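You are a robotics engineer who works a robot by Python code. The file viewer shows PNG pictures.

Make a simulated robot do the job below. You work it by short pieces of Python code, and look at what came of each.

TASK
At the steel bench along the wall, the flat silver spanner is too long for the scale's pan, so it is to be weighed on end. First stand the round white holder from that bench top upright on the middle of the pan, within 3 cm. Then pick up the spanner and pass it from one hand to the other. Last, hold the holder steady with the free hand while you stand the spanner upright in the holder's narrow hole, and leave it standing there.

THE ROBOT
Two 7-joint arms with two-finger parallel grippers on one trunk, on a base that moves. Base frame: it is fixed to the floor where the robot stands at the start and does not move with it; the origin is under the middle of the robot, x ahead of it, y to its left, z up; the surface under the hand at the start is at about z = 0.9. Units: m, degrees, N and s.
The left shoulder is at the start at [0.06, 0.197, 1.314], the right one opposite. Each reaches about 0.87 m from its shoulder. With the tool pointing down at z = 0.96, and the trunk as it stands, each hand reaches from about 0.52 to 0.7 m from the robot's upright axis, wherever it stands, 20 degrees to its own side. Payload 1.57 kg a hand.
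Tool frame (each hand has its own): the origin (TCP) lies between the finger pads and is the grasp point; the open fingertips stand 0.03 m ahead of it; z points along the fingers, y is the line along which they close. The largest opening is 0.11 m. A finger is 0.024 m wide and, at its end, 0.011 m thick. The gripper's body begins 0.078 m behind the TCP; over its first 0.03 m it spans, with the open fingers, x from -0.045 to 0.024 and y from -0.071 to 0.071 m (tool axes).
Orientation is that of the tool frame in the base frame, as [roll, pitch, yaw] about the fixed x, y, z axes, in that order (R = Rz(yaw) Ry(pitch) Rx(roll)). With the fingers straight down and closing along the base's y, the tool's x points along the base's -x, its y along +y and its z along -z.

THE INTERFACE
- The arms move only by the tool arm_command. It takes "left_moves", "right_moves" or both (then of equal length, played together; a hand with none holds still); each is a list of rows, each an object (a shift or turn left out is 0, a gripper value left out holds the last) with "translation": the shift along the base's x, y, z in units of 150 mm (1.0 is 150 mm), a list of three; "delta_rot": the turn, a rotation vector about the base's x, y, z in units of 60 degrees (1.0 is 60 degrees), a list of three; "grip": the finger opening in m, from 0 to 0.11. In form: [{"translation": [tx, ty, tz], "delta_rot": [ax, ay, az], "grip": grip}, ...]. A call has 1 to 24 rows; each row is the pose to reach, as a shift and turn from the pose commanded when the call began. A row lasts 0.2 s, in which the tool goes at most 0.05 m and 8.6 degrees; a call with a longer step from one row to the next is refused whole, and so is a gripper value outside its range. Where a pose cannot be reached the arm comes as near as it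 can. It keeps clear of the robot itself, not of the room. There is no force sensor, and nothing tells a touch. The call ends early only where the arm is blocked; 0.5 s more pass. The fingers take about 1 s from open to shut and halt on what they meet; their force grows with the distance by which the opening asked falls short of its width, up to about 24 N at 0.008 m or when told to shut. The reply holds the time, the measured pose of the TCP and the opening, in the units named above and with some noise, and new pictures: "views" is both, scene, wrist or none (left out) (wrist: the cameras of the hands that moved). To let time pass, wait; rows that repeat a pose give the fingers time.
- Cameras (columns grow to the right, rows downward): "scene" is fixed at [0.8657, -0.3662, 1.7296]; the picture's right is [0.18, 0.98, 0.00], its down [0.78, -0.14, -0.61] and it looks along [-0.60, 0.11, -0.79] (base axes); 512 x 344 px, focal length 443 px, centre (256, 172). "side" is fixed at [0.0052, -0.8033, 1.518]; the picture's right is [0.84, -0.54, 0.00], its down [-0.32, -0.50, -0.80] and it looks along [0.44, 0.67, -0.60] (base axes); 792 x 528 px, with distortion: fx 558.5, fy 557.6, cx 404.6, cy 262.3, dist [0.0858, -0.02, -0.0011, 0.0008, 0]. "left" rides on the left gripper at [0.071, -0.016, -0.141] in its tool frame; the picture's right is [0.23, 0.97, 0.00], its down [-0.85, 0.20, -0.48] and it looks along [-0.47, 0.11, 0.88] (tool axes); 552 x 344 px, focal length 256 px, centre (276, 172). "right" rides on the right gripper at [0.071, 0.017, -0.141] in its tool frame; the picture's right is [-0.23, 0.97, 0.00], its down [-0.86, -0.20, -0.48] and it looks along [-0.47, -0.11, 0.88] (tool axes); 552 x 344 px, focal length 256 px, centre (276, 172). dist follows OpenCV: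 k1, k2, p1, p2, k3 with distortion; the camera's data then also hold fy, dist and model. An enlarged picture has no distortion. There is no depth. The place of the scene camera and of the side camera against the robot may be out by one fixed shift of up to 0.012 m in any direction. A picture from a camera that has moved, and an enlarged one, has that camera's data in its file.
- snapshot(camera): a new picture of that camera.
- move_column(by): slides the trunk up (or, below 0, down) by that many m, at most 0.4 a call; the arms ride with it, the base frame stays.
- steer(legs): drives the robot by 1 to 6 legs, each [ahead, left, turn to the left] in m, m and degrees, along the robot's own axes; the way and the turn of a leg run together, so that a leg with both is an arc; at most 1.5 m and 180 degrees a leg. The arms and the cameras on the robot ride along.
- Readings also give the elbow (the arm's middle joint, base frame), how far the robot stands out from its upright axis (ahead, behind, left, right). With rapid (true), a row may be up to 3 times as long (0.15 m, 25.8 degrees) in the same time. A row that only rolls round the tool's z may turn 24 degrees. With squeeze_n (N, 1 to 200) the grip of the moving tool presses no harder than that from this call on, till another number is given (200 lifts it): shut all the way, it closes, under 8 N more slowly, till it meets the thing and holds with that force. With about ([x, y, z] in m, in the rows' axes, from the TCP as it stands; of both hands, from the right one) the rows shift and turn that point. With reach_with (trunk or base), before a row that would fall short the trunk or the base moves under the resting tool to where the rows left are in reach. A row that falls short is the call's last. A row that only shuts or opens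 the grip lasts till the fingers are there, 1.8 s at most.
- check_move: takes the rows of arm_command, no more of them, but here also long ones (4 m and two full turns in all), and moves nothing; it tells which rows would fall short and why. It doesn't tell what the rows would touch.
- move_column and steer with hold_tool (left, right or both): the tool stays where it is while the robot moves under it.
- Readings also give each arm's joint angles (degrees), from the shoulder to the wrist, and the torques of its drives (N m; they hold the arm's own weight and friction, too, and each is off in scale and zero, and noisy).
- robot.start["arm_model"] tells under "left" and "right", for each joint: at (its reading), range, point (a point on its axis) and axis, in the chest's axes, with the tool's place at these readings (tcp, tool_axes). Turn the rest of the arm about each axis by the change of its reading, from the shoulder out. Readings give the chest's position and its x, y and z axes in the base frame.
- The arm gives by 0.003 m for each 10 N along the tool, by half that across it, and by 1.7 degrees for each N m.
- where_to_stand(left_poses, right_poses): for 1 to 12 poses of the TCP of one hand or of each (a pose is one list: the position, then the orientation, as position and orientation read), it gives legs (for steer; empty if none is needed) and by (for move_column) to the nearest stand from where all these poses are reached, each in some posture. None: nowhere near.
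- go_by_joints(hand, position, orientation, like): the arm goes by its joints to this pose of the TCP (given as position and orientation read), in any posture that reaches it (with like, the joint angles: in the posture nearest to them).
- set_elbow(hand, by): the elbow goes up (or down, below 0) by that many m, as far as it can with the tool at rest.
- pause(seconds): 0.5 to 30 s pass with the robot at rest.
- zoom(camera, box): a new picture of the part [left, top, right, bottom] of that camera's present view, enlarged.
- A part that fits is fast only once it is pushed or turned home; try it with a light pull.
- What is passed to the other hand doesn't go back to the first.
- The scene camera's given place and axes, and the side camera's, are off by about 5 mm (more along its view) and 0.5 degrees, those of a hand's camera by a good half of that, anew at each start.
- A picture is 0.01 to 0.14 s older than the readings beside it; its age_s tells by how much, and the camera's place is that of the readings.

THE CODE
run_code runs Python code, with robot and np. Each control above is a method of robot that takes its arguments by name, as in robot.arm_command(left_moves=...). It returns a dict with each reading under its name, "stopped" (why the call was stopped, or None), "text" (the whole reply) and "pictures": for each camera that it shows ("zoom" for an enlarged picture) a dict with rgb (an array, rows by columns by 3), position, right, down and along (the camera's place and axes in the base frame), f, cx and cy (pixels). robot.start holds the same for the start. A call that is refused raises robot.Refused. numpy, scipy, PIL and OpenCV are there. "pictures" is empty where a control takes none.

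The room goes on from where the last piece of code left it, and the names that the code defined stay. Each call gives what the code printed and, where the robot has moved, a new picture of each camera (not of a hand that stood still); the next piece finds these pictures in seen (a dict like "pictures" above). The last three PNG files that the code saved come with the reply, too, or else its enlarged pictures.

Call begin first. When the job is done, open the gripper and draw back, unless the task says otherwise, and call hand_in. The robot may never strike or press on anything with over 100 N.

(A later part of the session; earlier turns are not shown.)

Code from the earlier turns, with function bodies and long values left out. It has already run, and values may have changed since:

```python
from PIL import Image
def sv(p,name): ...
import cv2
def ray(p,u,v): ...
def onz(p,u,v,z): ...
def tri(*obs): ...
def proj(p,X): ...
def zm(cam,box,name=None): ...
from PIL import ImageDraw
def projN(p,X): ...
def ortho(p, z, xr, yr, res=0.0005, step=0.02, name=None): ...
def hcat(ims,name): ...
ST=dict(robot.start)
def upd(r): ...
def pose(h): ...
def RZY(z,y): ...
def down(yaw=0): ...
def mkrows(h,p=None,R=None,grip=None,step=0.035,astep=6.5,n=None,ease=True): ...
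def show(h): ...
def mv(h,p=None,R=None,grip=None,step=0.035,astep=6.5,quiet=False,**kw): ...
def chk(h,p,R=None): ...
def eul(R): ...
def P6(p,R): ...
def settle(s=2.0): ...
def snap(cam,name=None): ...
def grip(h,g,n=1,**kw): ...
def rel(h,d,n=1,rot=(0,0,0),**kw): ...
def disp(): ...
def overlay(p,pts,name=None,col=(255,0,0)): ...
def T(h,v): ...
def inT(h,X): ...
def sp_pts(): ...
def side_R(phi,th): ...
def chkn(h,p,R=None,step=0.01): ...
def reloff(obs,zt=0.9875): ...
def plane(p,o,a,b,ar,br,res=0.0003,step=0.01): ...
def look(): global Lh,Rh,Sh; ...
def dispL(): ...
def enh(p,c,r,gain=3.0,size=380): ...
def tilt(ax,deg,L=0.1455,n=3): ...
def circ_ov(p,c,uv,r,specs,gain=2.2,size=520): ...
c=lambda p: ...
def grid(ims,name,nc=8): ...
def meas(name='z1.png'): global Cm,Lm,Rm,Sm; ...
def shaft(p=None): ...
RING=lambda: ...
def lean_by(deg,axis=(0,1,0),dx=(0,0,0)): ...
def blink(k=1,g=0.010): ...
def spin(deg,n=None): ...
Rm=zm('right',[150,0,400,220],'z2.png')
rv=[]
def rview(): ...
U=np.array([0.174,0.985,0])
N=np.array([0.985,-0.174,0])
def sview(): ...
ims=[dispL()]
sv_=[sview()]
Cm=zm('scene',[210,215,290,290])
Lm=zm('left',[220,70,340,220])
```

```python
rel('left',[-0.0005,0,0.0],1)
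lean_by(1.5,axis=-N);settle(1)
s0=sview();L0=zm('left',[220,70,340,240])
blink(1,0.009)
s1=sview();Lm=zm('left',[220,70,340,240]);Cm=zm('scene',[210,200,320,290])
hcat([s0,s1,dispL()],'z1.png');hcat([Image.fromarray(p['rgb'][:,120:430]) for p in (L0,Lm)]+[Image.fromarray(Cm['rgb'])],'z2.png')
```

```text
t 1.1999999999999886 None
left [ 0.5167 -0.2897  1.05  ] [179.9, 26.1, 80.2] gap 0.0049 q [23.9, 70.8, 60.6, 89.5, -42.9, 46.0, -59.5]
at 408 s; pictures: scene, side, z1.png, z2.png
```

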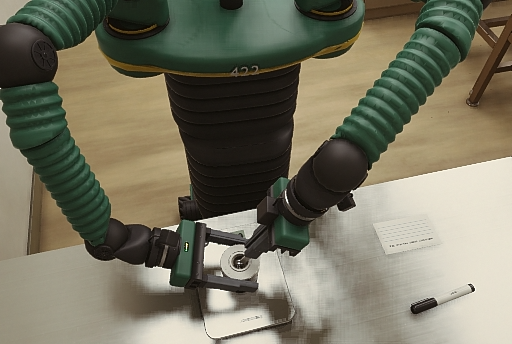

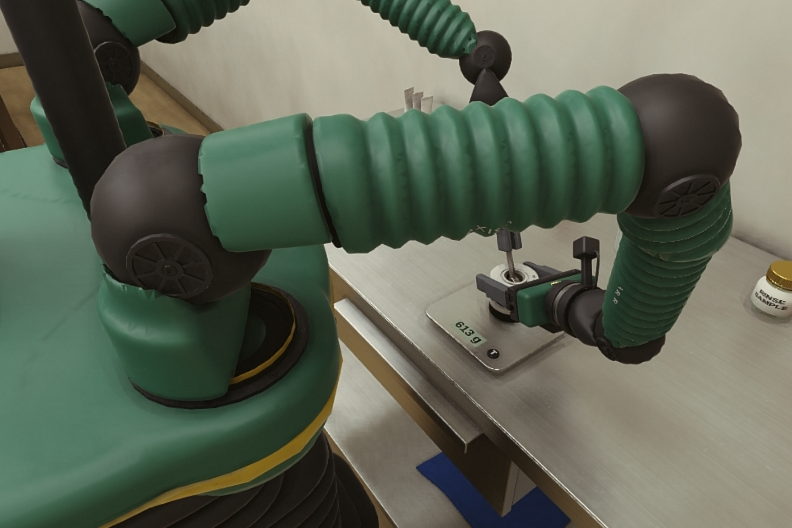

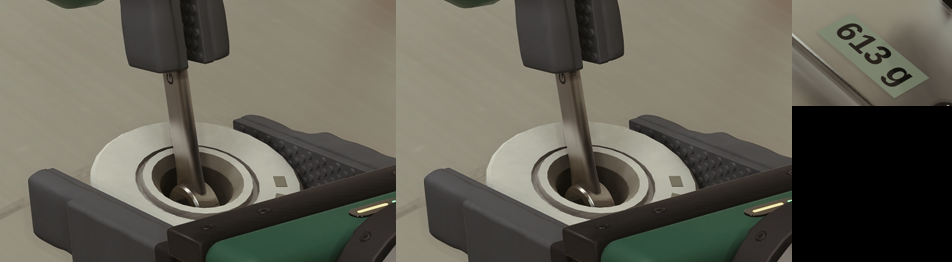

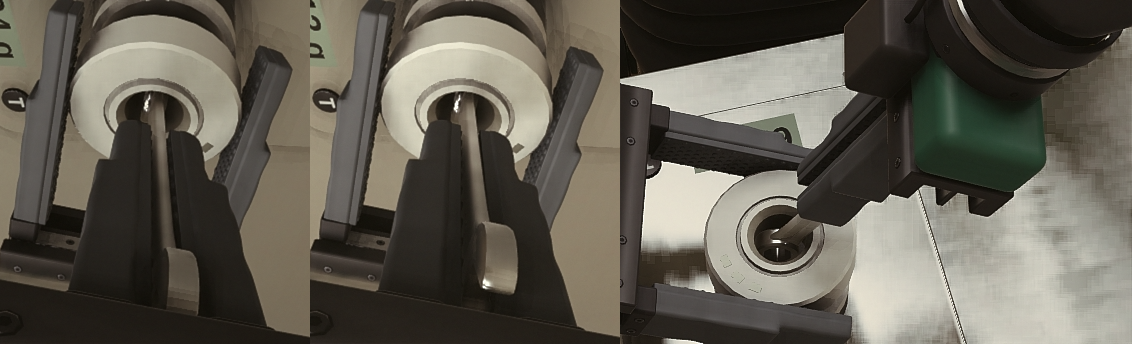

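```python
grip('left',0.010);settle(2);show('left')
s0=sview();L0=zm('left',[220,70,340,240]);d0=dispL()
p,R=pose('left')
ringc=T('left',[0.002,0,0.0805]);axd=R.apply([0.008,0,-0.1465]);axd/=np.linalg.norm(axd);print(ringc,axd,np.degrees(np.arccos(axd[2])))
Rn=RZY(-axd,R.apply([0,1,0]));pn=ringc+axd*0.140
mv('left',pn,Rn,step=0.006);settle(1.5)
s1=sview();Lm=zm('left',[220,70,340,240]);Cm=zm('scene',[210,180,340,290])
hcat([s0,s1,d0,dispL()],'z1.png');hcat([Image.fromarray(p['rgb'][:,120:430]) for p in (L0,Lm)]+[Image.fromarray(Cm['rgb'])],'z2.png')
```

```text
left [ 0.5168 -0.2899  1.05  ] [179.9, 26.0, 80.2] gap 0.0102 q [23.7, 70.8, 60.6, 89.4, -42.9, 46.1, -59.4]
left [ 0.5167 -0.29    1.05  ] [179.9, 26.0, 80.2] gap 0.0102 q [23.8, 70.8, 60.6, 89.4, -42.9, 46.1, -59.4]
[ 0.5111 -0.323   0.9768] [0.0811 0.4799 0.8736] 29.12583624175908
left [ 0.5225 -0.2552  1.0981] [180.0, 28.9, 79.9] gap 0.0102 q [32.0, 68.9, 67.3, 90.3, -39.7, 52.5, -64.1]
at 415 s; pictures: scene, left, side, z1.png, z2.png
```

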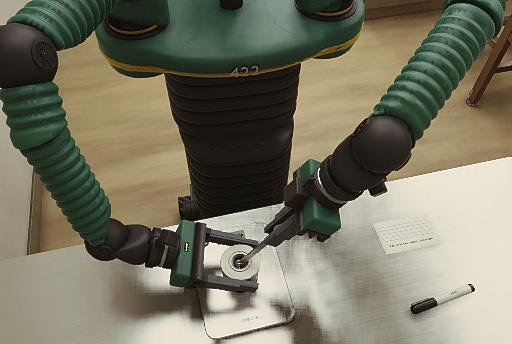

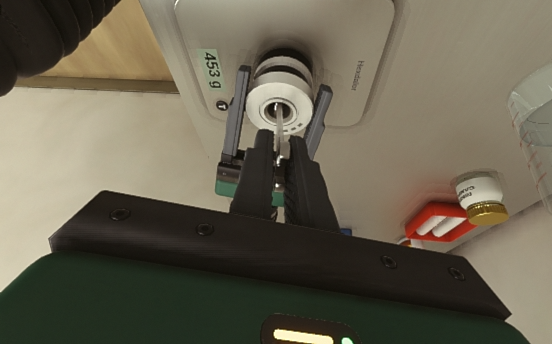

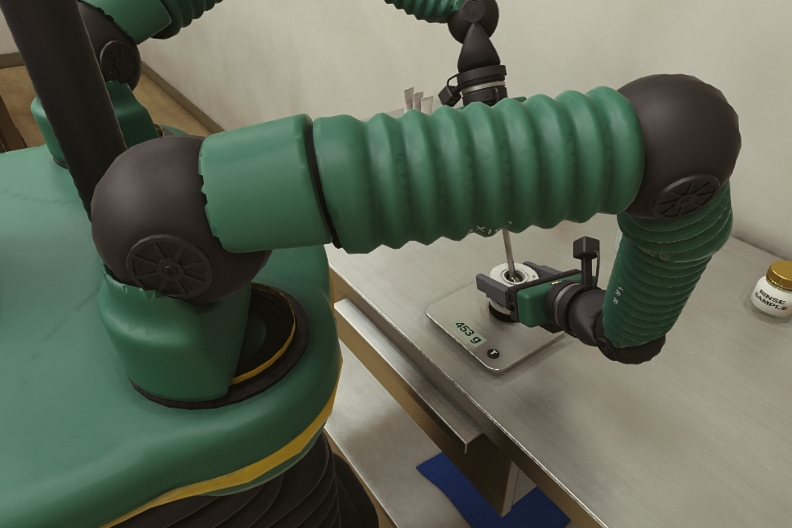

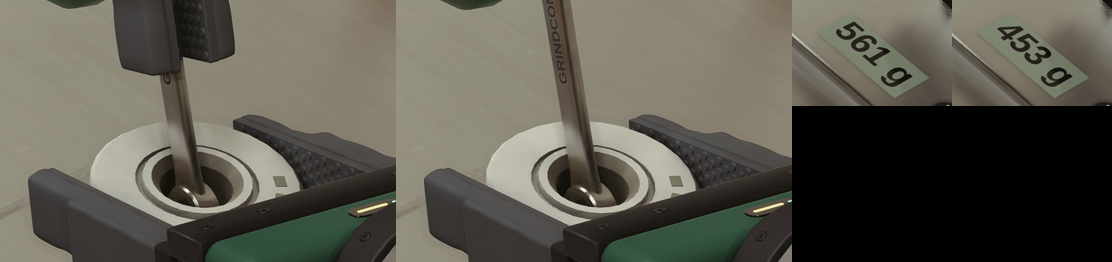

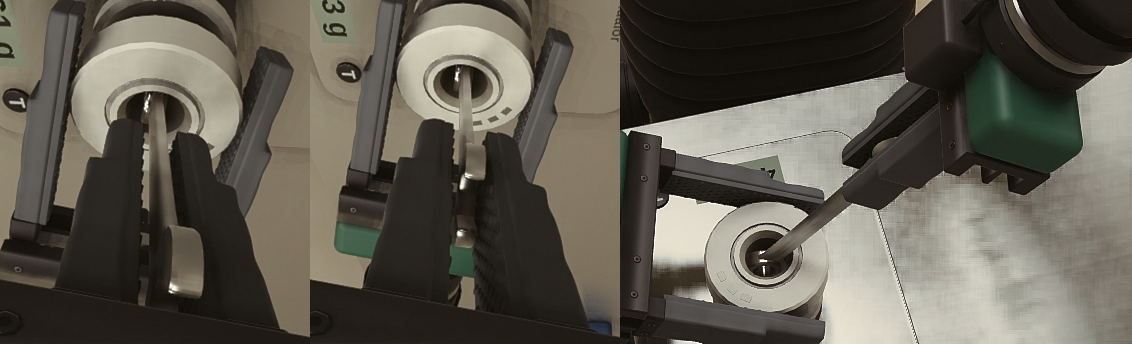

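```python
grip('left',0.0,n=3,squeeze_n=200)
rel('left',[0,0.0005,0.001],1)
for i in range(3):
    lean_by(9.7,axis=N);
settle(2);show('left');print(T('left',[0,0,0.140]))
def views(name='z1.png'):
    global Rm,Lm,Sm,Cm
    Rm=zm('right',[170,0,390,220]);Lm=zm('left',[245,85,325,175]);Sm=zm('side',[480,222,550,295]);Cm=zm('scene',[212,215,268,280])
    Hr=onz(Rm,266,250.5,0.9875)
    a=plane(Rm,Hr,N,[0,0,1],(-0.025,0.025),(-0.02,0.085),0.00025)
    hcat([a,Image.fromarray(Lm['rgb'][:,150:400]),Image.fromarray(Cm['rgb'][:,110:400]),Image.fromarray(Sm['rgb'][:,200:600]),dispL()],name)
views()
```

```text
left [ 0.5229 -0.2554  1.0983] [179.6, 29.2, 79.8] gap 0.0054 q [32.3, 69.1, 67.4, 90.5, -39.7, 52.1, -64.3]
left [ 0.5122 -0.3227  1.117 ] [179.8, 0.3, 80.0] gap 0.0054 q [1.9, 57.5, 53.7, 80.0, -47.8, 66.1, -41.7]
[ 0.5126 -0.3235  0.977 ]
at 425 s; pictures: scene, left, side, z1.png
```

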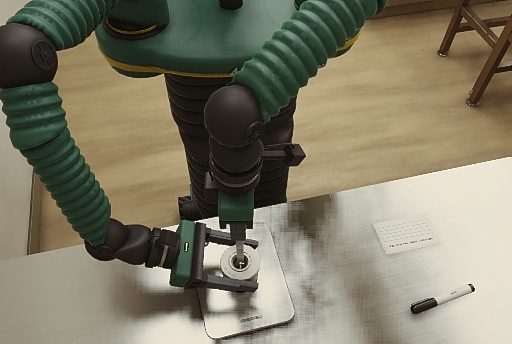

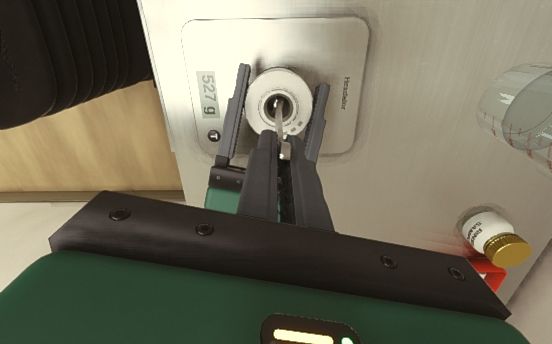

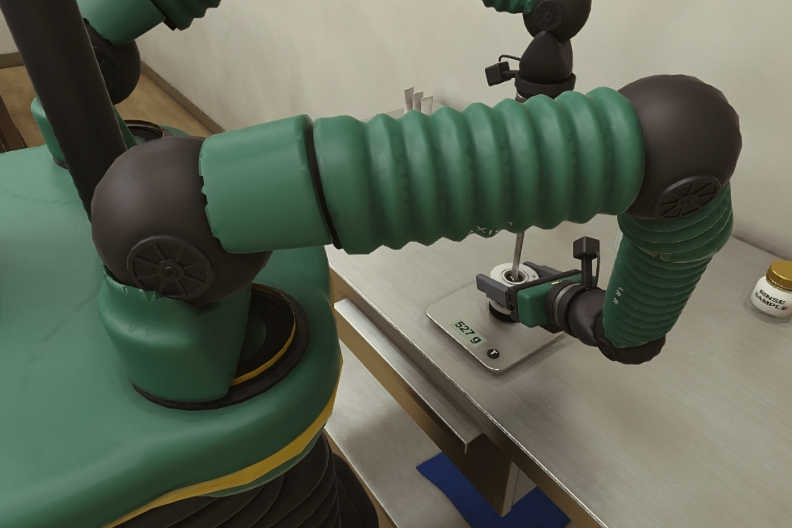

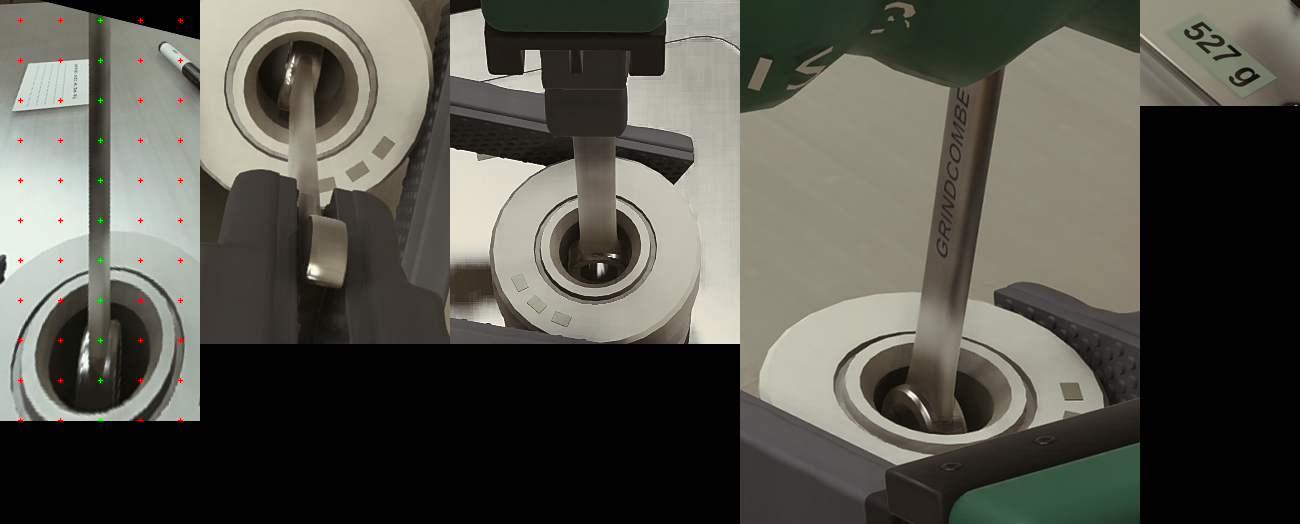

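```python
def cline(p,H,zr,dbg=None):
    # centre line of the shaft on a vertical plane through H that faces the camera
    c=p['position']-H;a=np.array([-c[1],c[0],0]);a/=np.linalg.norm(a)
    res=1e-4;W=0.025
    img=np.array(plane(p,H,a,[0,0,1],(-W,W),(0.0,0.08),res,step=10));im=cv2.GaussianBlur(img.astype(float).mean(2),(0,0),2);g=np.gradient(im,axis=1)
    zs=[];ls=[];rs=[]
    for z in zr:
        r=int(round((0.08-z)/res));gr=g[r-3:r+4].mean(0)
        best=None
        for w in range(35,160):
            s=-gr[20:-20-w]+gr[20+w:-20];s=np.minimum(-gr[20:-20-w],gr[20+w:-20])+0.2*s;i=int(np.argmax(s))
            if best is None or s[i]>best[0]:best=(s[i],i+20,i+20+w)
        zs.append(z);ls.append(best[1]*res-W);rs.append(best[2]*res-W)
    zs=np.array(zs);cs=(np.array(ls)+np.array(rs))/2;ok=np.ones(len(zs),bool)
    for it in range(6):
        k,b=np.polyfit(zs[ok],cs[ok],1);e=np.abs(cs-k*zs-b);ok=e<=max(0.00012,np.percentile(e[ok],85))
    if dbg is not None:
        o=Image.fromarray(img);d=ImageDraw.Draw(o)
        for z,l,r_ in zip(zs,ls,rs):
            for x in(l,r_):d.ellipse([(x+W)/res-2,(0.08-z)/res-2,(x+W)/res+2,(0.08-z)/res+2],fill=(255,0,0))
        dbg.append(o.resize((250,400)))
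    P0=a*b;d=a*k+np.array([0,0,1.]);n=np.cross(d,P0-c);n/=np.linalg.norm(n)
    return n,n@P0,float(np.std((cs-k*zs-b)[ok])*1000)
SH=onz(Sh,396.5,306.5,0.9875)   # hole centre as the side camera sees it
def line3(dbg=None):
    global Rm,Sm
    Rm=zm('right',[170,0,390,220]);Sm=zm('side',[480,222,550,295])
    n1,d1,e1=cline(Rm,onz(Rm,266,250.5,0.9875),list(np.arange(0.034,0.052,0.0015))+list(np.arange(0.066,0.075,0.0015)),dbg)
    n2,d2,e2=cline(Sm,SH,np.arange(0.026,0.062,0.0015),dbg)
    d=np.cross(n1,n2);d/=d[2]
    X=np.linalg.solve(np.array([n1,n2,[0,0,1]]),[d1,d2,-0.012])
    return np.degrees(d[:2]),X[:2]*1000,(round(e1,2),round(e2,2))
def toolv():
    z=-pose('left')[1].apply([0,0,1]);return np.degrees(z[:2]/z[2])
dbg=[]
rel('left',[-0.0005,0.0008,0.003],2);settle(1.5);show('left')
print('yaw-100',line3(dbg),toolv())
spin(100);settle(1.5);show('left')
print('yaw 0',line3(dbg),toolv(),shaft())
spin(-100);settle(1.5);show('left')
print('yaw-100',line3(dbg),toolv())
hcat(dbg[:4],'z1.png')
```

```text
left [ 0.5107 -0.3224  1.1197] [179.8, 0.2, 80.0] gap 0.0054 q [2.0, 57.1, 53.9, 80.2, -47.6, 66.3, -41.8]
yaw-100 (array([-0.0204, -0.1963]), array([-0.5439,  2.0721]), (0.03, 0.02)) [-0.1622  0.2317]
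left [ 0.5114 -0.3237  1.1196] [179.5, 0.2, 179.7] gap 0.0054 q [-8.4, 49.8, 34.8, 79.7, -30.8, 60.1, 49.1]
yaw 0 (array([ 0.0758, -0.4852]), array([-2.4664,  0.5138]), (0.02, 0.02)) [-0.2026 -0.499 ] (0.1, -2.49, 0.02)
left [ 0.5093 -0.3224  1.1193] [179.9, -0.1, 79.9] gap 0.0054 q [2.4, 57.6, 54.9, 80.6, -48.9, 66.8, -40.9]
yaw-100 (array([-0.1421, -0.0794]), array([-1.5324,  2.0615]), (0.02, 0.02)) [-0.116  -0.0809]
at 439 s; pictures: scene, side, z1.png
```

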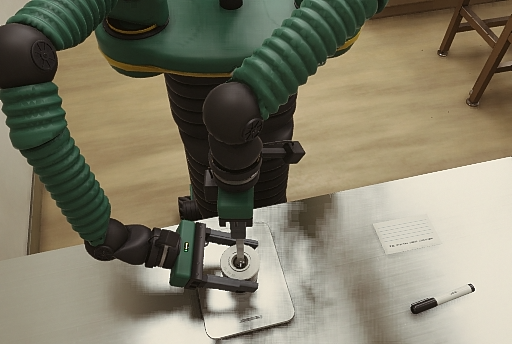

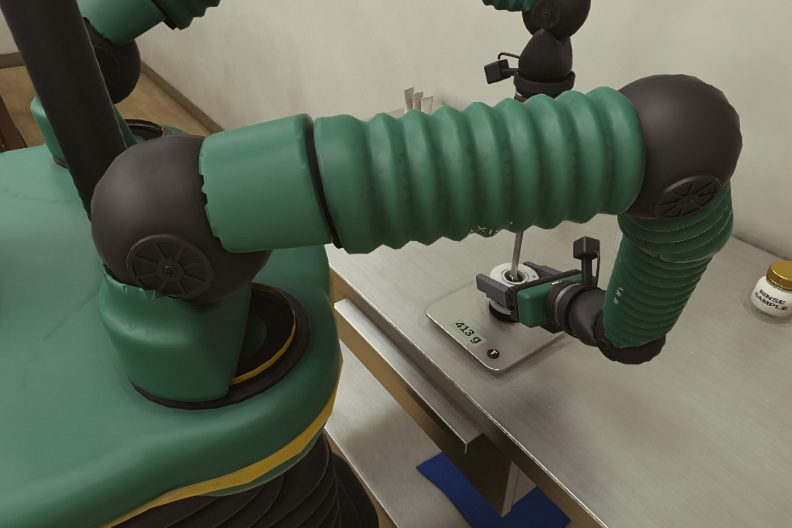

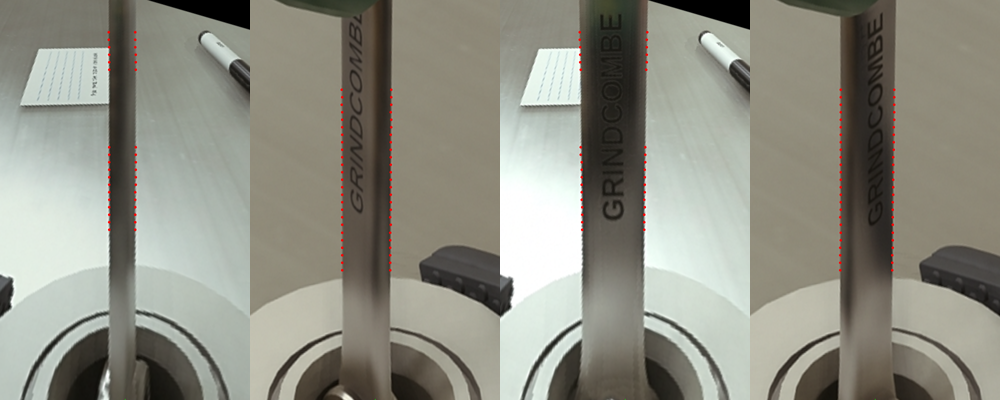

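```python
def UN(v): return np.round([v[0]*U[0]+v[1]*U[1],v[0]*N[0]+v[1]*N[1]],2)
def rep(tag=''):
    l,x,e=line3();print(tag,'lean U,N',UN(l),'ring U,N',UN(x),e,'tcp',pose('left')[0],'tool',UN(toolv()),'gap',ST['left_finger_gap']);return UN(l),UN(x)
rel('left',[0.001,0,-0.001],2);settle(0.6);rep('centred')
rel('left',[0,0,0],2,rot=N*0.7);settle(0.6);rep('to wall')
rel('left',[0,0,-0.002],2);settle(0.8);rep('floor');d0=dispL()
grip('left',0.0,n=2,squeeze_n=3)
rel('left',U*0.0032,3);settle(1.5);rep('leaned')
views()
```

```text
centred lean U,N [-0.04 -0.17] ring U,N [ 1.82 -0.78] (0.02, 0.01) tcp [ 0.5107 -0.3214  1.119 ] tool [-0.1 -0.1] gap 0.0054
to wall lean U,N [-0.3  -0.11] ring U,N [ 2.89 -1.18] (0.03, 0.02) tcp [ 0.5104 -0.3216  1.1193] tool [-0.5 -0.1] gap 0.0054
floor lean U,N [-0.41 -0.03] ring U,N [ 2.86 -0.69] (0.01, 0.02) tcp [ 0.5106 -0.323   1.116 ] tool [-0.7 -0.1] gap 0.0054
left [ 0.5109 -0.323   1.116 ] [180.0, -0.7, 79.9] gap 0.0055 q [1.7, 58.1, 54.3, 79.7, -49.1, 67.2, -41.1]
leaned lean U,N [ 0.87 -0.04] ring U,N [ 2.83 -0.38] (0.04, 0.02) tcp [ 0.5118 -0.3177  1.1178] tool [-0.6 -0. ] gap 0.0056
at 446 s; pictures: scene, left, side, z1.png
```

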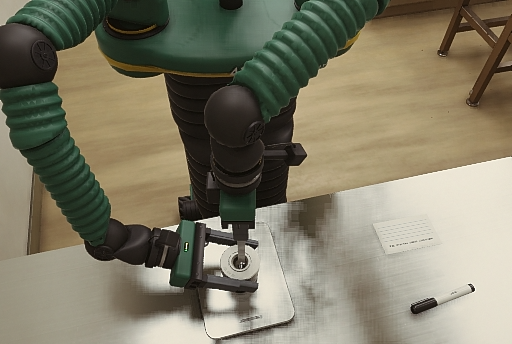

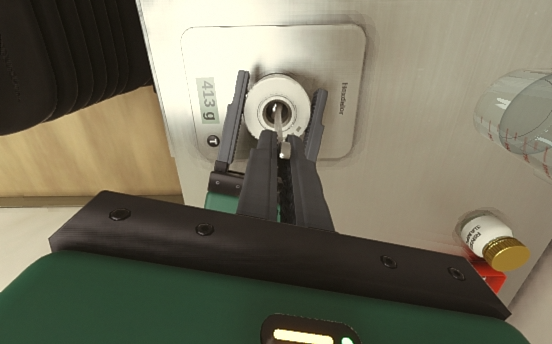

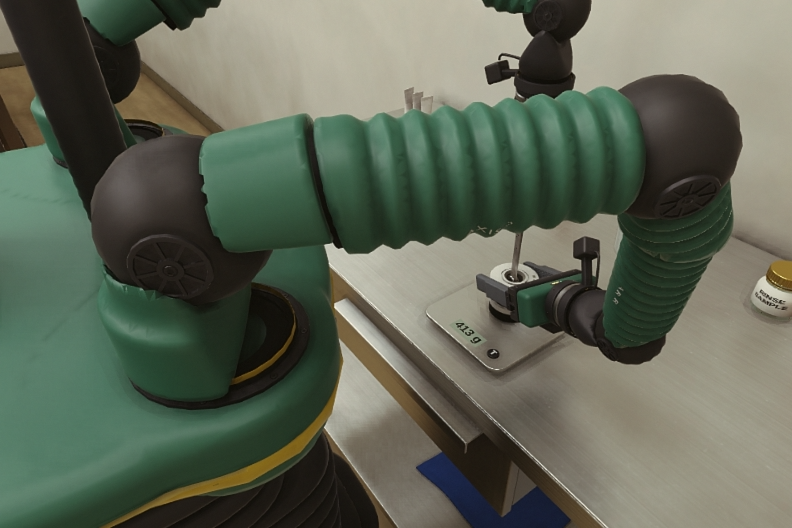

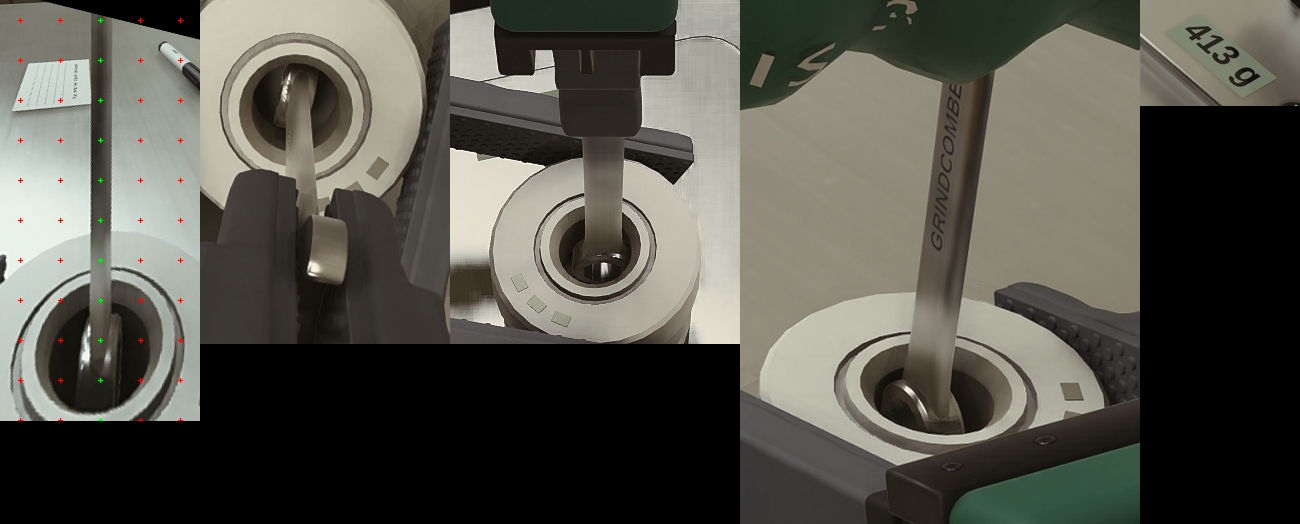

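```python
rel('left',np.array([0,0,-0.0022])+U*0.0005,3);settle(1.5);l,x=rep('down');d0=dispL()
if 0.6<l[0]<2.0:
    blink(1,0.010);rep('after blink')
views();hcat([d0,dispL()],'z2.png')
```

```text
down lean U,N [1.47 0.14] ring U,N [ 2.69 -0.31] (0.02, 0.02) tcp [ 0.5126 -0.3171  1.1154] tool [-0.6 -0. ] gap 0.0056
t 1.3999999999999773 None
left [ 0.5118 -0.3187  1.1138] [179.5, -0.7, 79.9] gap 0.0054 q [2.2, 57.8, 54.1, 80.7, -49.4, 66.4, -40.9]
after blink lean U,N [ 1.36 -0.39] ring U,N [2.8  0.37] (0.01, 0.02) tcp [ 0.5118 -0.3187  1.1138] tool [-0.7 -0.5] gap 0.0054
at 450 s; pictures: scene, side, z1.png, z2.png
```

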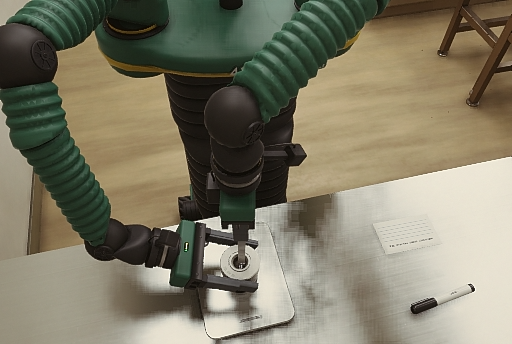

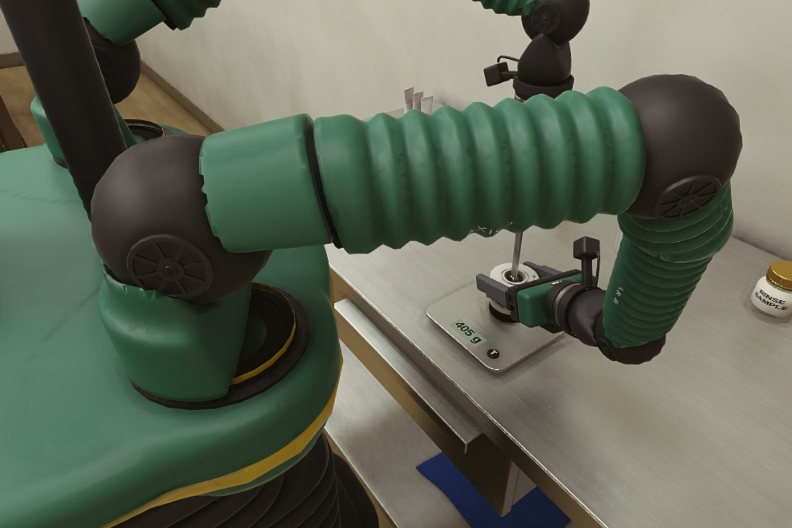

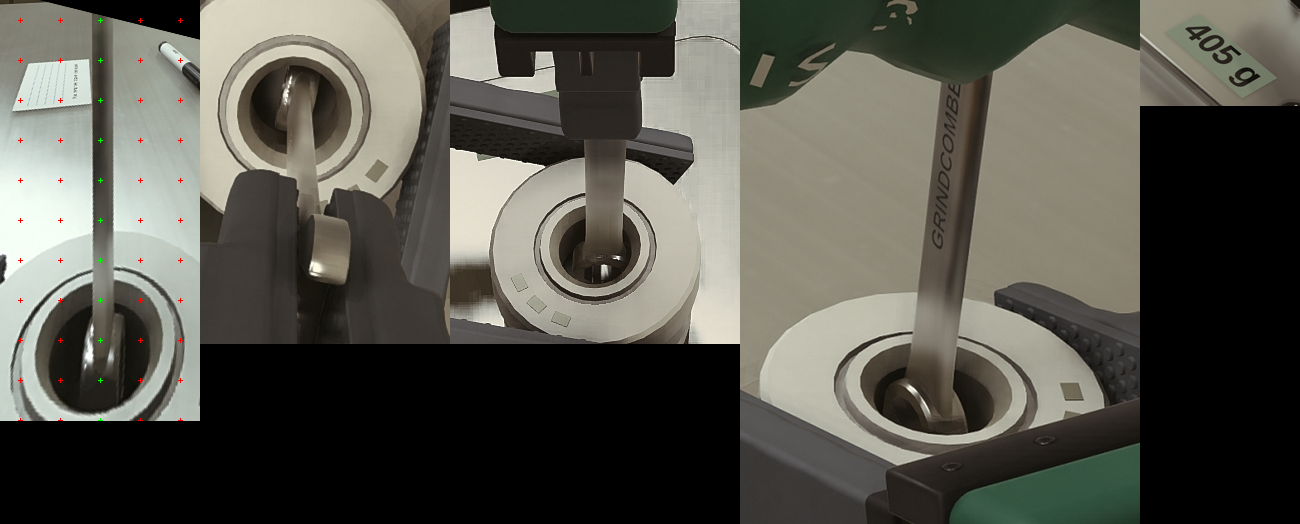

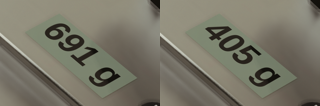

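```python
ims=[dispL()]
grip('right',0.0,n=2,squeeze_n=5);settle(2);ims.append(dispL());rep('right soft')
grip('left',0.0,n=1,squeeze_n=8)
rel('left',-N*0.001+U*0.0003,2);settle(1);rep('recentre');ims.append(dispL())
grip('left',0.0,n=2,squeeze_n=2)
rel('left',[0,0,-0.0015],2);settle(1.5);rep('down');ims.append(dispL())
views();hcat(ims,'z2.png');show('right')
```

```text
right [ 0.5126 -0.3194  0.9772] [-179.2, -68.3, 79.2] gap 0.0733 q [27.0, 78.0, 19.7, 89.9, 64.6, 54.1, 21.0]
right soft lean U,N [ 1.07 -0.58] ring U,N [2.55 0.41] (0.05, 0.02) tcp [ 0.5122 -0.3187  1.1136] tool [-0.7 -0.5] gap 0.0054
left [ 0.5118 -0.3186  1.1138] [179.8, -0.7, 79.8] gap 0.0055 q [2.2, 57.7, 54.1, 80.7, -49.3, 66.4, -40.9]
recentre lean U,N [ 1.58 -0.25] ring U,N [ 2.49 -1.79] (0.01, 0.02) tcp [ 0.5106 -0.3179  1.1145] tool [-0.7 -0.2] gap 0.0055
left [ 0.5104 -0.3178  1.1147] [179.8, -0.7, 79.8] gap 0.0056 q [2.4, 57.4, 54.1, 81.3, -49.2, 66.2, -40.8]
down lean U,N [ 1.78 -0.13] ring U,N [ 2.43 -1.82] (0.02, 0.02) tcp [ 0.5101 -0.3181  1.1136] tool [-0.7 -0.1] gap 0.0056
right [ 0.5126 -0.3192  0.9772] [-179.3, -68.3, 79.3] gap 0.0733 q [27.0, 78.1, 19.7, 89.8, 64.6, 54.1, 20.9]
at 459 s; pictures: scene, side, z1.png, z2.png
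```

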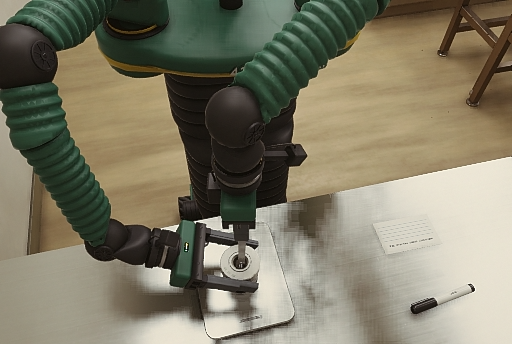

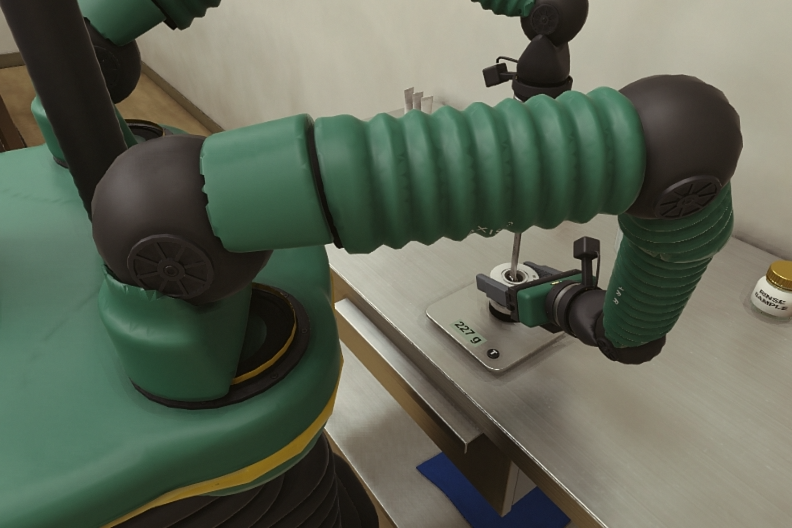

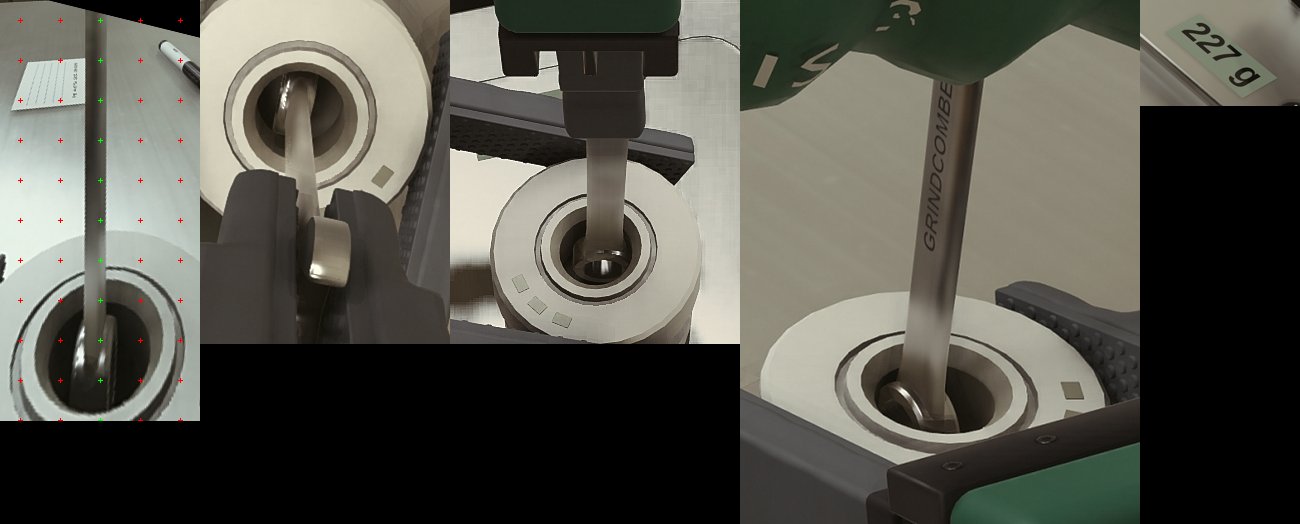

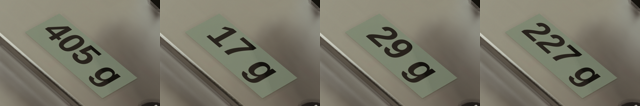

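```python
ims=[]
rel('right',[0,0,-0.0008],1);settle(1.5);show('right');ims.append(dispL());l,x=rep('right down')
if 0.8<l[0]<2.4:
    blink(2,0.010);l,x=rep('after blink');ims.append(dispL())
views();hcat(ims,'z2.png')
```

```text
right [ 0.5126 -0.3191  0.9772] [-179.2, -68.4, 79.3] gap 0.0733 q [27.0, 78.2, 19.7, 89.6, 64.6, 54.2, 21.0]
right down lean U,N [ 1.8  -0.22] ring U,N [ 2.36 -1.9 ] (0.03, 0.02) tcp [ 0.5098 -0.3181  1.1136] tool [-0.7 -0.2] gap 0.0056
t 1.8000000000000114 None
left [ 0.5096 -0.3179  1.1136] [179.7, -0.7, 79.9] gap 0.0051 q [2.3, 57.7, 53.9, 81.1, -49.3, 66.1, -40.8]
after blink lean U,N [ 2.3  -0.35] ring U,N [ 2.37 -1.9 ] (0.03, 0.02) tcp [ 0.5096 -0.3179  1.1136] tool [-0.7 -0.3] gap 0.0051
at 464 s; pictures: scene, side, z1.png, z2.png
```

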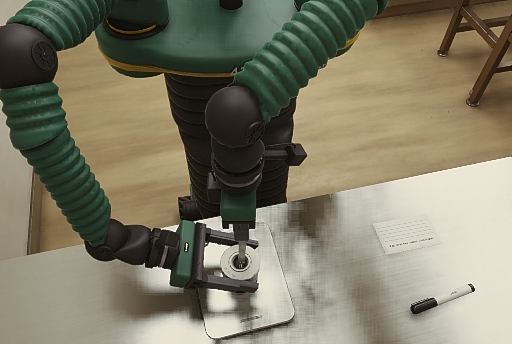

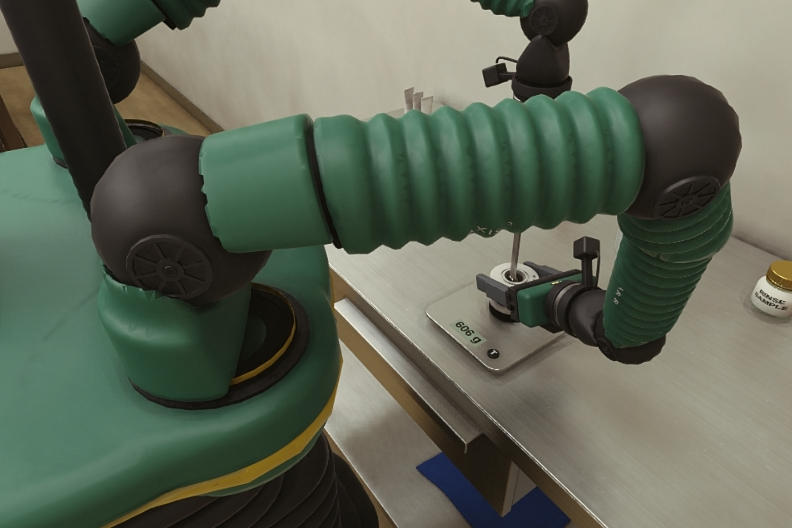

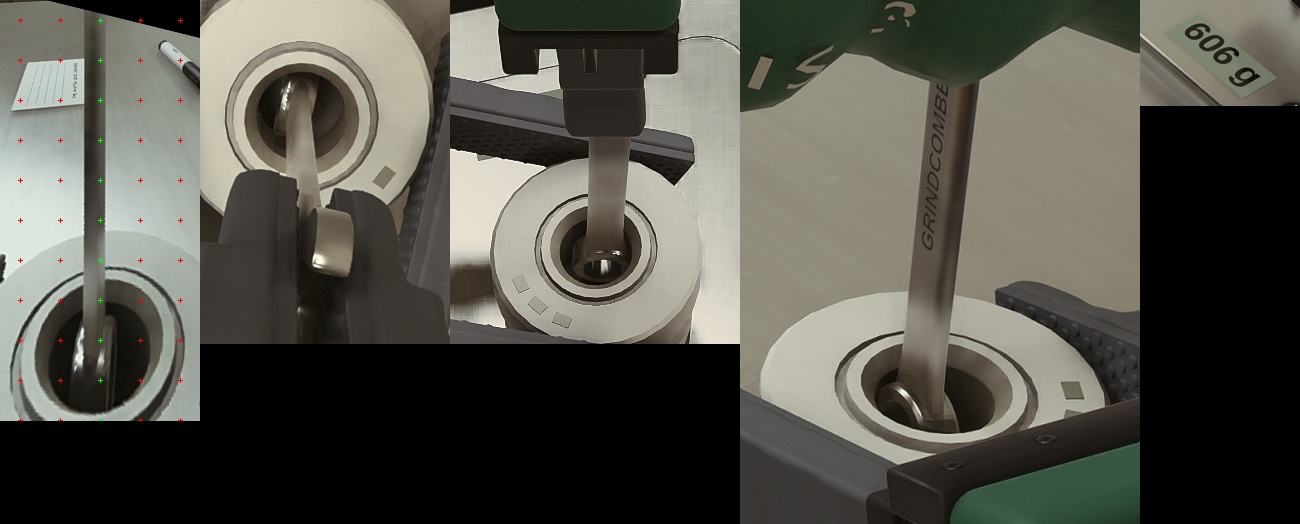

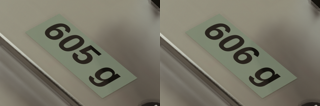

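```python
def setlean(target,Nt=-0.75):
    grip('left',0.0,n=1,squeeze_n=200)
    l,x=rep('start')
    # lift a touch, go to a lean below the target, centre sideways
    rel('left',np.array([0,0,0.002])+U*np.radians(target-1.0-l[0])*0.145,2);settle(0.6)
    for it in range(3):
        l,x=rep('centre')
        if abs(x[1]-Nt)<0.6 and abs(l[1])<0.5:break
        ab=RING()-pose('left')[0]
        rel('left',N*(Nt-x[1])*0.001*0.7,2,rot=-U*(l[1] if abs(l[1])>0.3 else 0),about=[float(a) for a in ab]);settle(0.6)
    for it in range(4):
        if x[0]>2.6:break
        rel('left',[0,0,0],2,rot=N*0.6);settle(0.6);l,x=rep('wall')
    grip('left',0.0,n=1,squeeze_n=2)
    rel('left',[0,0,-0.003],3);settle(0.8);l,x=rep('floor')
    for it in range(4):
        if l[0]>target-0.25:break
        rel('left',U*np.radians(target-l[0])*0.145*0.7+np.array([0,0,-0.0007]),2);settle(0.8);l,x=rep('lean')
    return l,x
l,x=setlean(0.9)
views()
```

```text
left [ 0.5096 -0.3179  1.1136] [179.7, -0.7, 79.9] gap 0.0051 q [2.3, 57.7, 53.9, 81.1, -49.3, 66.1, -40.8]
start lean U,N [ 2.32 -0.36] ring U,N [ 2.35 -1.9 ] (0.02, 0.02) tcp [ 0.5096 -0.3179  1.1136] tool [-0.7 -0.3] gap 0.0051
centre lean U,N [ 1.57 -0.55] ring U,N [-1.8  -1.63] (0.02, 0.02) tcp [ 0.5097 -0.323   1.1141] tool [-1.1 -0.3] gap 0.0051
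centre lean U,N [ 1.65 -0.12] ring U,N [-2.47 -0.93] (0.02, 0.02) tcp [ 0.5107 -0.3252  1.1143] tool [-0.9  0.2] gap 0.0051
wall lean U,N [ 1.61 -0.01] ring U,N [-2.4  -0.98] (0.02, 0.02) tcp [ 0.5115 -0.3244  1.1153] tool [-1.   0.3] gap 0.0051
wall lean U,N [1.08 0.13] ring U,N [-0.85 -1.74] (0.03, 0.02) tcp [ 0.5107 -0.3243  1.1154] tool [-1.6  0.2] gap 0.0051
wall lean U,N [0.3  0.35] ring U,N [ 0.75 -1.16] (0.02, 0.02) tcp [ 0.5112 -0.3241  1.1135] tool [-2.4  0.5] gap 0.0051
wall lean U,N [-0.3   0.41] ring U,N [ 2.43 -1.78] (0.02, 0.02) tcp [ 0.5109 -0.3237  1.114 ] tool [-2.9  0.6] gap 0.0051
left [ 0.5123 -0.3247  1.1154] [-179.6, -3.0, 79.9] gap 0.0057 q [-0.9, 58.5, 52.7, 77.5, -49.2, 69.4, -40.8]
floor lean U,N [-0.32  0.53] ring U,N [ 2.21 -2.12] (0.02, 0.02) tcp [ 0.5111 -0.3241  1.1128] tool [-3.   0.4] gap 0.0058
lean lean U,N [0.43 0.57] ring U,N [ 2.27 -2.11] (0.02, 0.01) tcp [ 0.511  -0.3214  1.1118] tool [-3.   0.4] gap 0.0057
lean lean U,N [0.8 0.6] ring U,N [ 2.3  -2.03] (0.02, 0.0) tcp [ 0.5129 -0.3218  1.1107] tool [-3.   0.4] gap 0.0057
at 477 s; pictures: scene, left, side, z1.png
```

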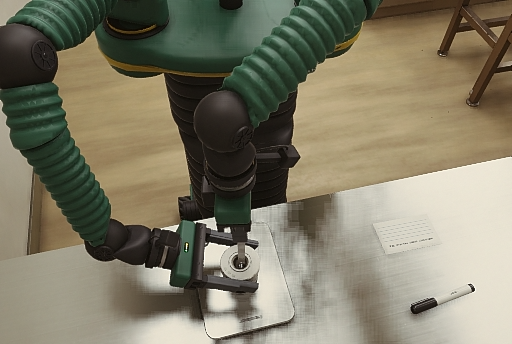

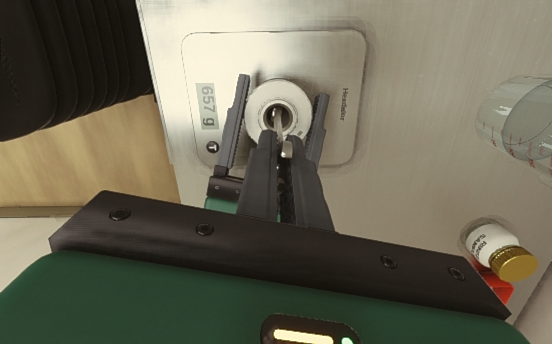

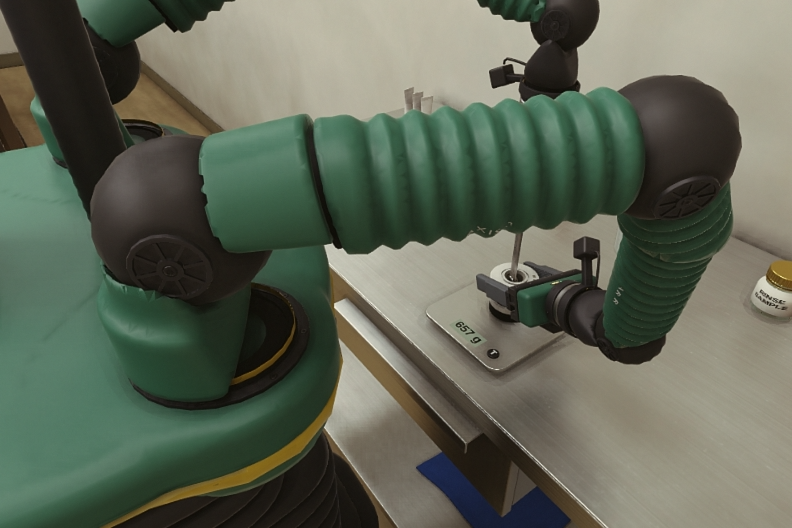

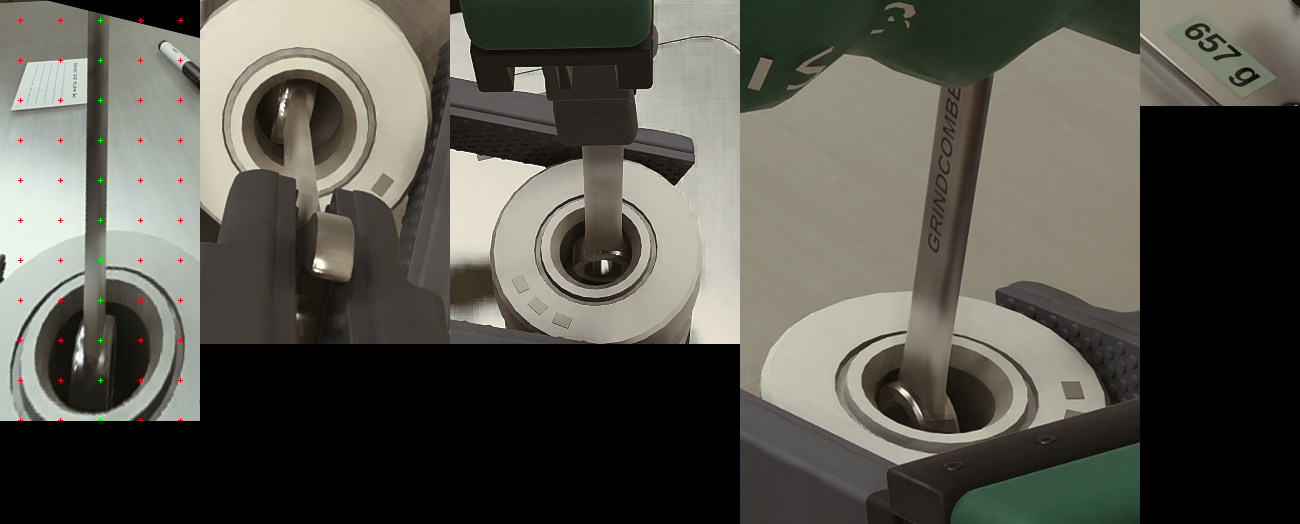

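```python
for k in (1,2,5,10):
    l0=l[0]
    blink(k,0.010);l,x=rep('after blink %d'%k)
    if l[0]>2.2 or l[0]<0.3 or abs(l[0]-l0)*2.5+l[0]>4:break
    grip('left',0.0,n=1,squeeze_n=2)
views()
```

```text
t 1.3999999999999773 None
left [ 0.5113 -0.3199  1.1096] [-179.6, -2.9, 79.9] gap 0.0054 q [-0.4, 58.5, 52.3, 78.4, -49.4, 68.4, -40.7]
after blink 1 lean U,N [0.89 0.45] ring U,N [ 2.38 -1.93] (0.02, 0.02) tcp [ 0.5113 -0.3199  1.1096] tool [-2.9  0.4] gap 0.0054
left [ 0.5116 -0.3197  1.1096] [-179.5, -2.9, 79.9] gap 0.0054 q [-0.5, 58.6, 52.3, 78.2, -49.4, 68.5, -40.8]
t 1.3999999999999773 None
left [ 0.511  -0.3204  1.1101] [-179.6, -3.2, 79.9] gap 0.0052 q [-0.8, 58.6, 52.2, 78.0, -49.4, 68.8, -40.7]
after blink 2 lean U,N [0.58 0.44] ring U,N [ 2.02 -1.99] (0.03, 0.01) tcp [ 0.511  -0.3204  1.1101] tool [-3.2  0.4] gap 0.0052
left [ 0.5102 -0.3212  1.1111] [-179.5, -3.3, 79.8] gap 0.0056 q [-0.8, 58.4, 52.2, 78.3, -49.4, 68.7, -40.6]
t 2.1999999999999886 None
left [ 0.5104 -0.3211  1.1109] [-179.3, -2.8, 79.9] gap 0.0 q [-0.5, 58.5, 52.4, 78.3, -49.2, 68.5, -40.8]
after blink 5 lean U,N [23.94 -5.91] ring U,N [4.41 2.5 ] (0.05, 0.02) tcp [ 0.5104 -0.3211  1.1109] tool [-2.8  0.7] gap 0.0
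at 485 s; pictures: scene, left, side, z1.png
```

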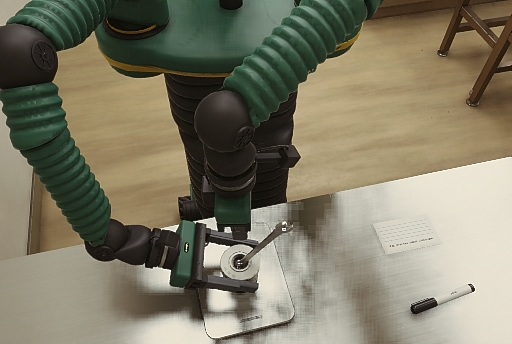

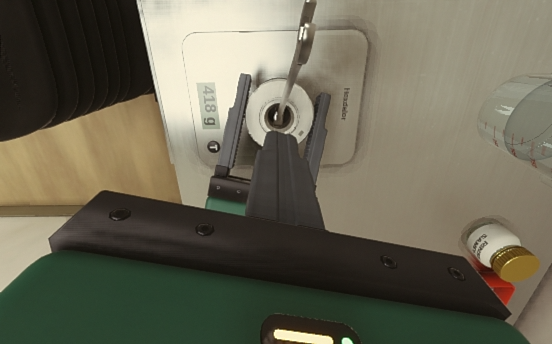

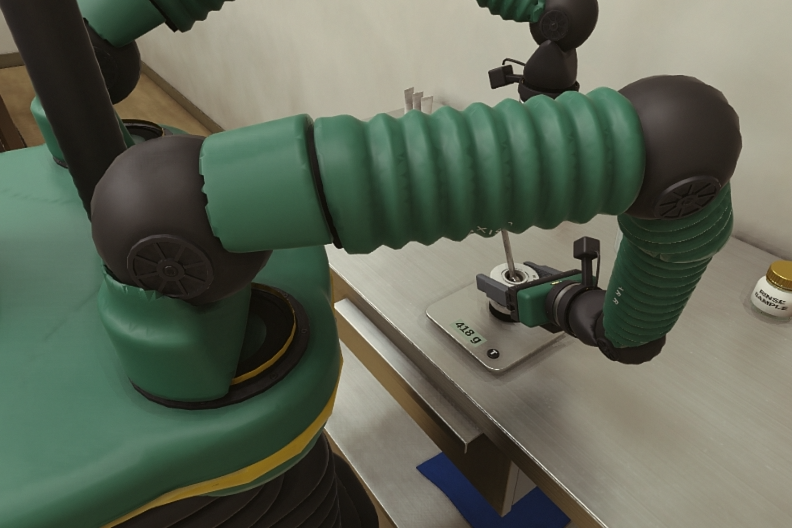

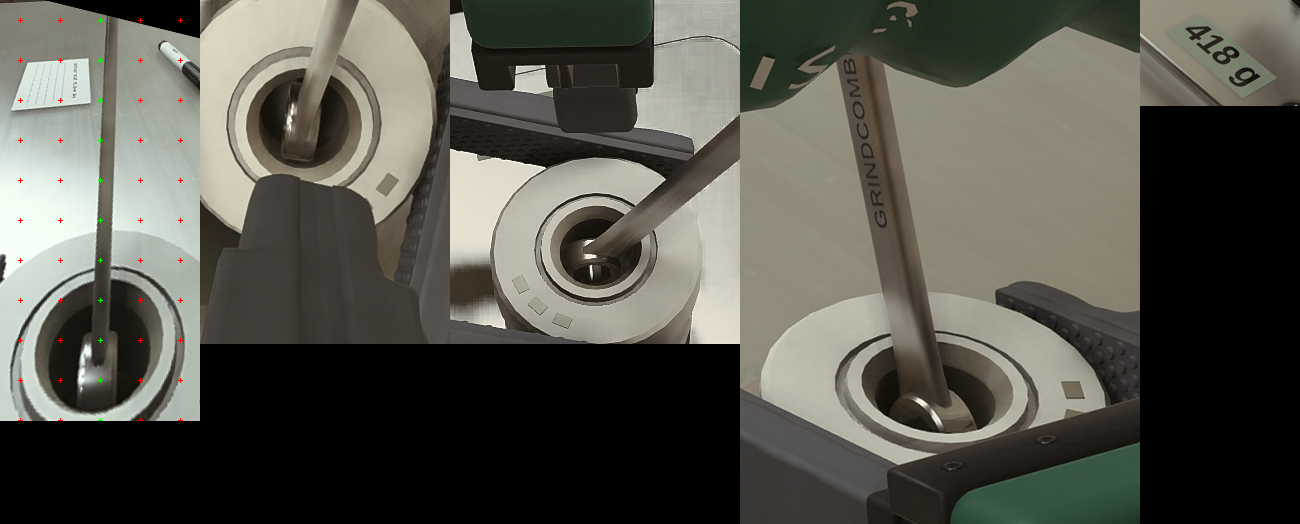

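```python
settle(3)
Ca=zm('scene',[225,205,305,280],'z1.png')
mv('left',[0.512,-0.321,1.19],down(-100),step=0.012);grip('left',0.04,squeeze_n=200)
ax0=np.array([U[0]*0.5,U[1]*0.5,0.866]);Rn=RZY(-ax0,N)
mv('left',RING()+ax0*0.225,Rn,step=0.015,astep=4);settle(2)
Lb=zm('left',[230,70,330,170],'z2.png');Cb=zm('scene',[225,185,335,280],'z3.png')
```

```text
left [ 0.5135 -0.321   1.1891] [179.6, -0.4, 79.8] gap 0.0 q [2.8, 52.4, 58.2, 76.0, -44.9, 75.0, -44.0]
left [ 0.5133 -0.3209  1.189 ] [179.7, 0.0, 80.0] gap 0.0398 q [3.2, 52.4, 58.4, 76.2, -44.6, 74.7, -44.2]
left [ 0.5313 -0.2123  1.1712] [179.9, 29.8, 79.9] gap 0.0398 q [38.2, 62.2, 71.4, 87.6, -31.4, 61.5, -70.2]
at 495 s; pictures: scene, left, side, z1.png, z2.png, z3.png
```

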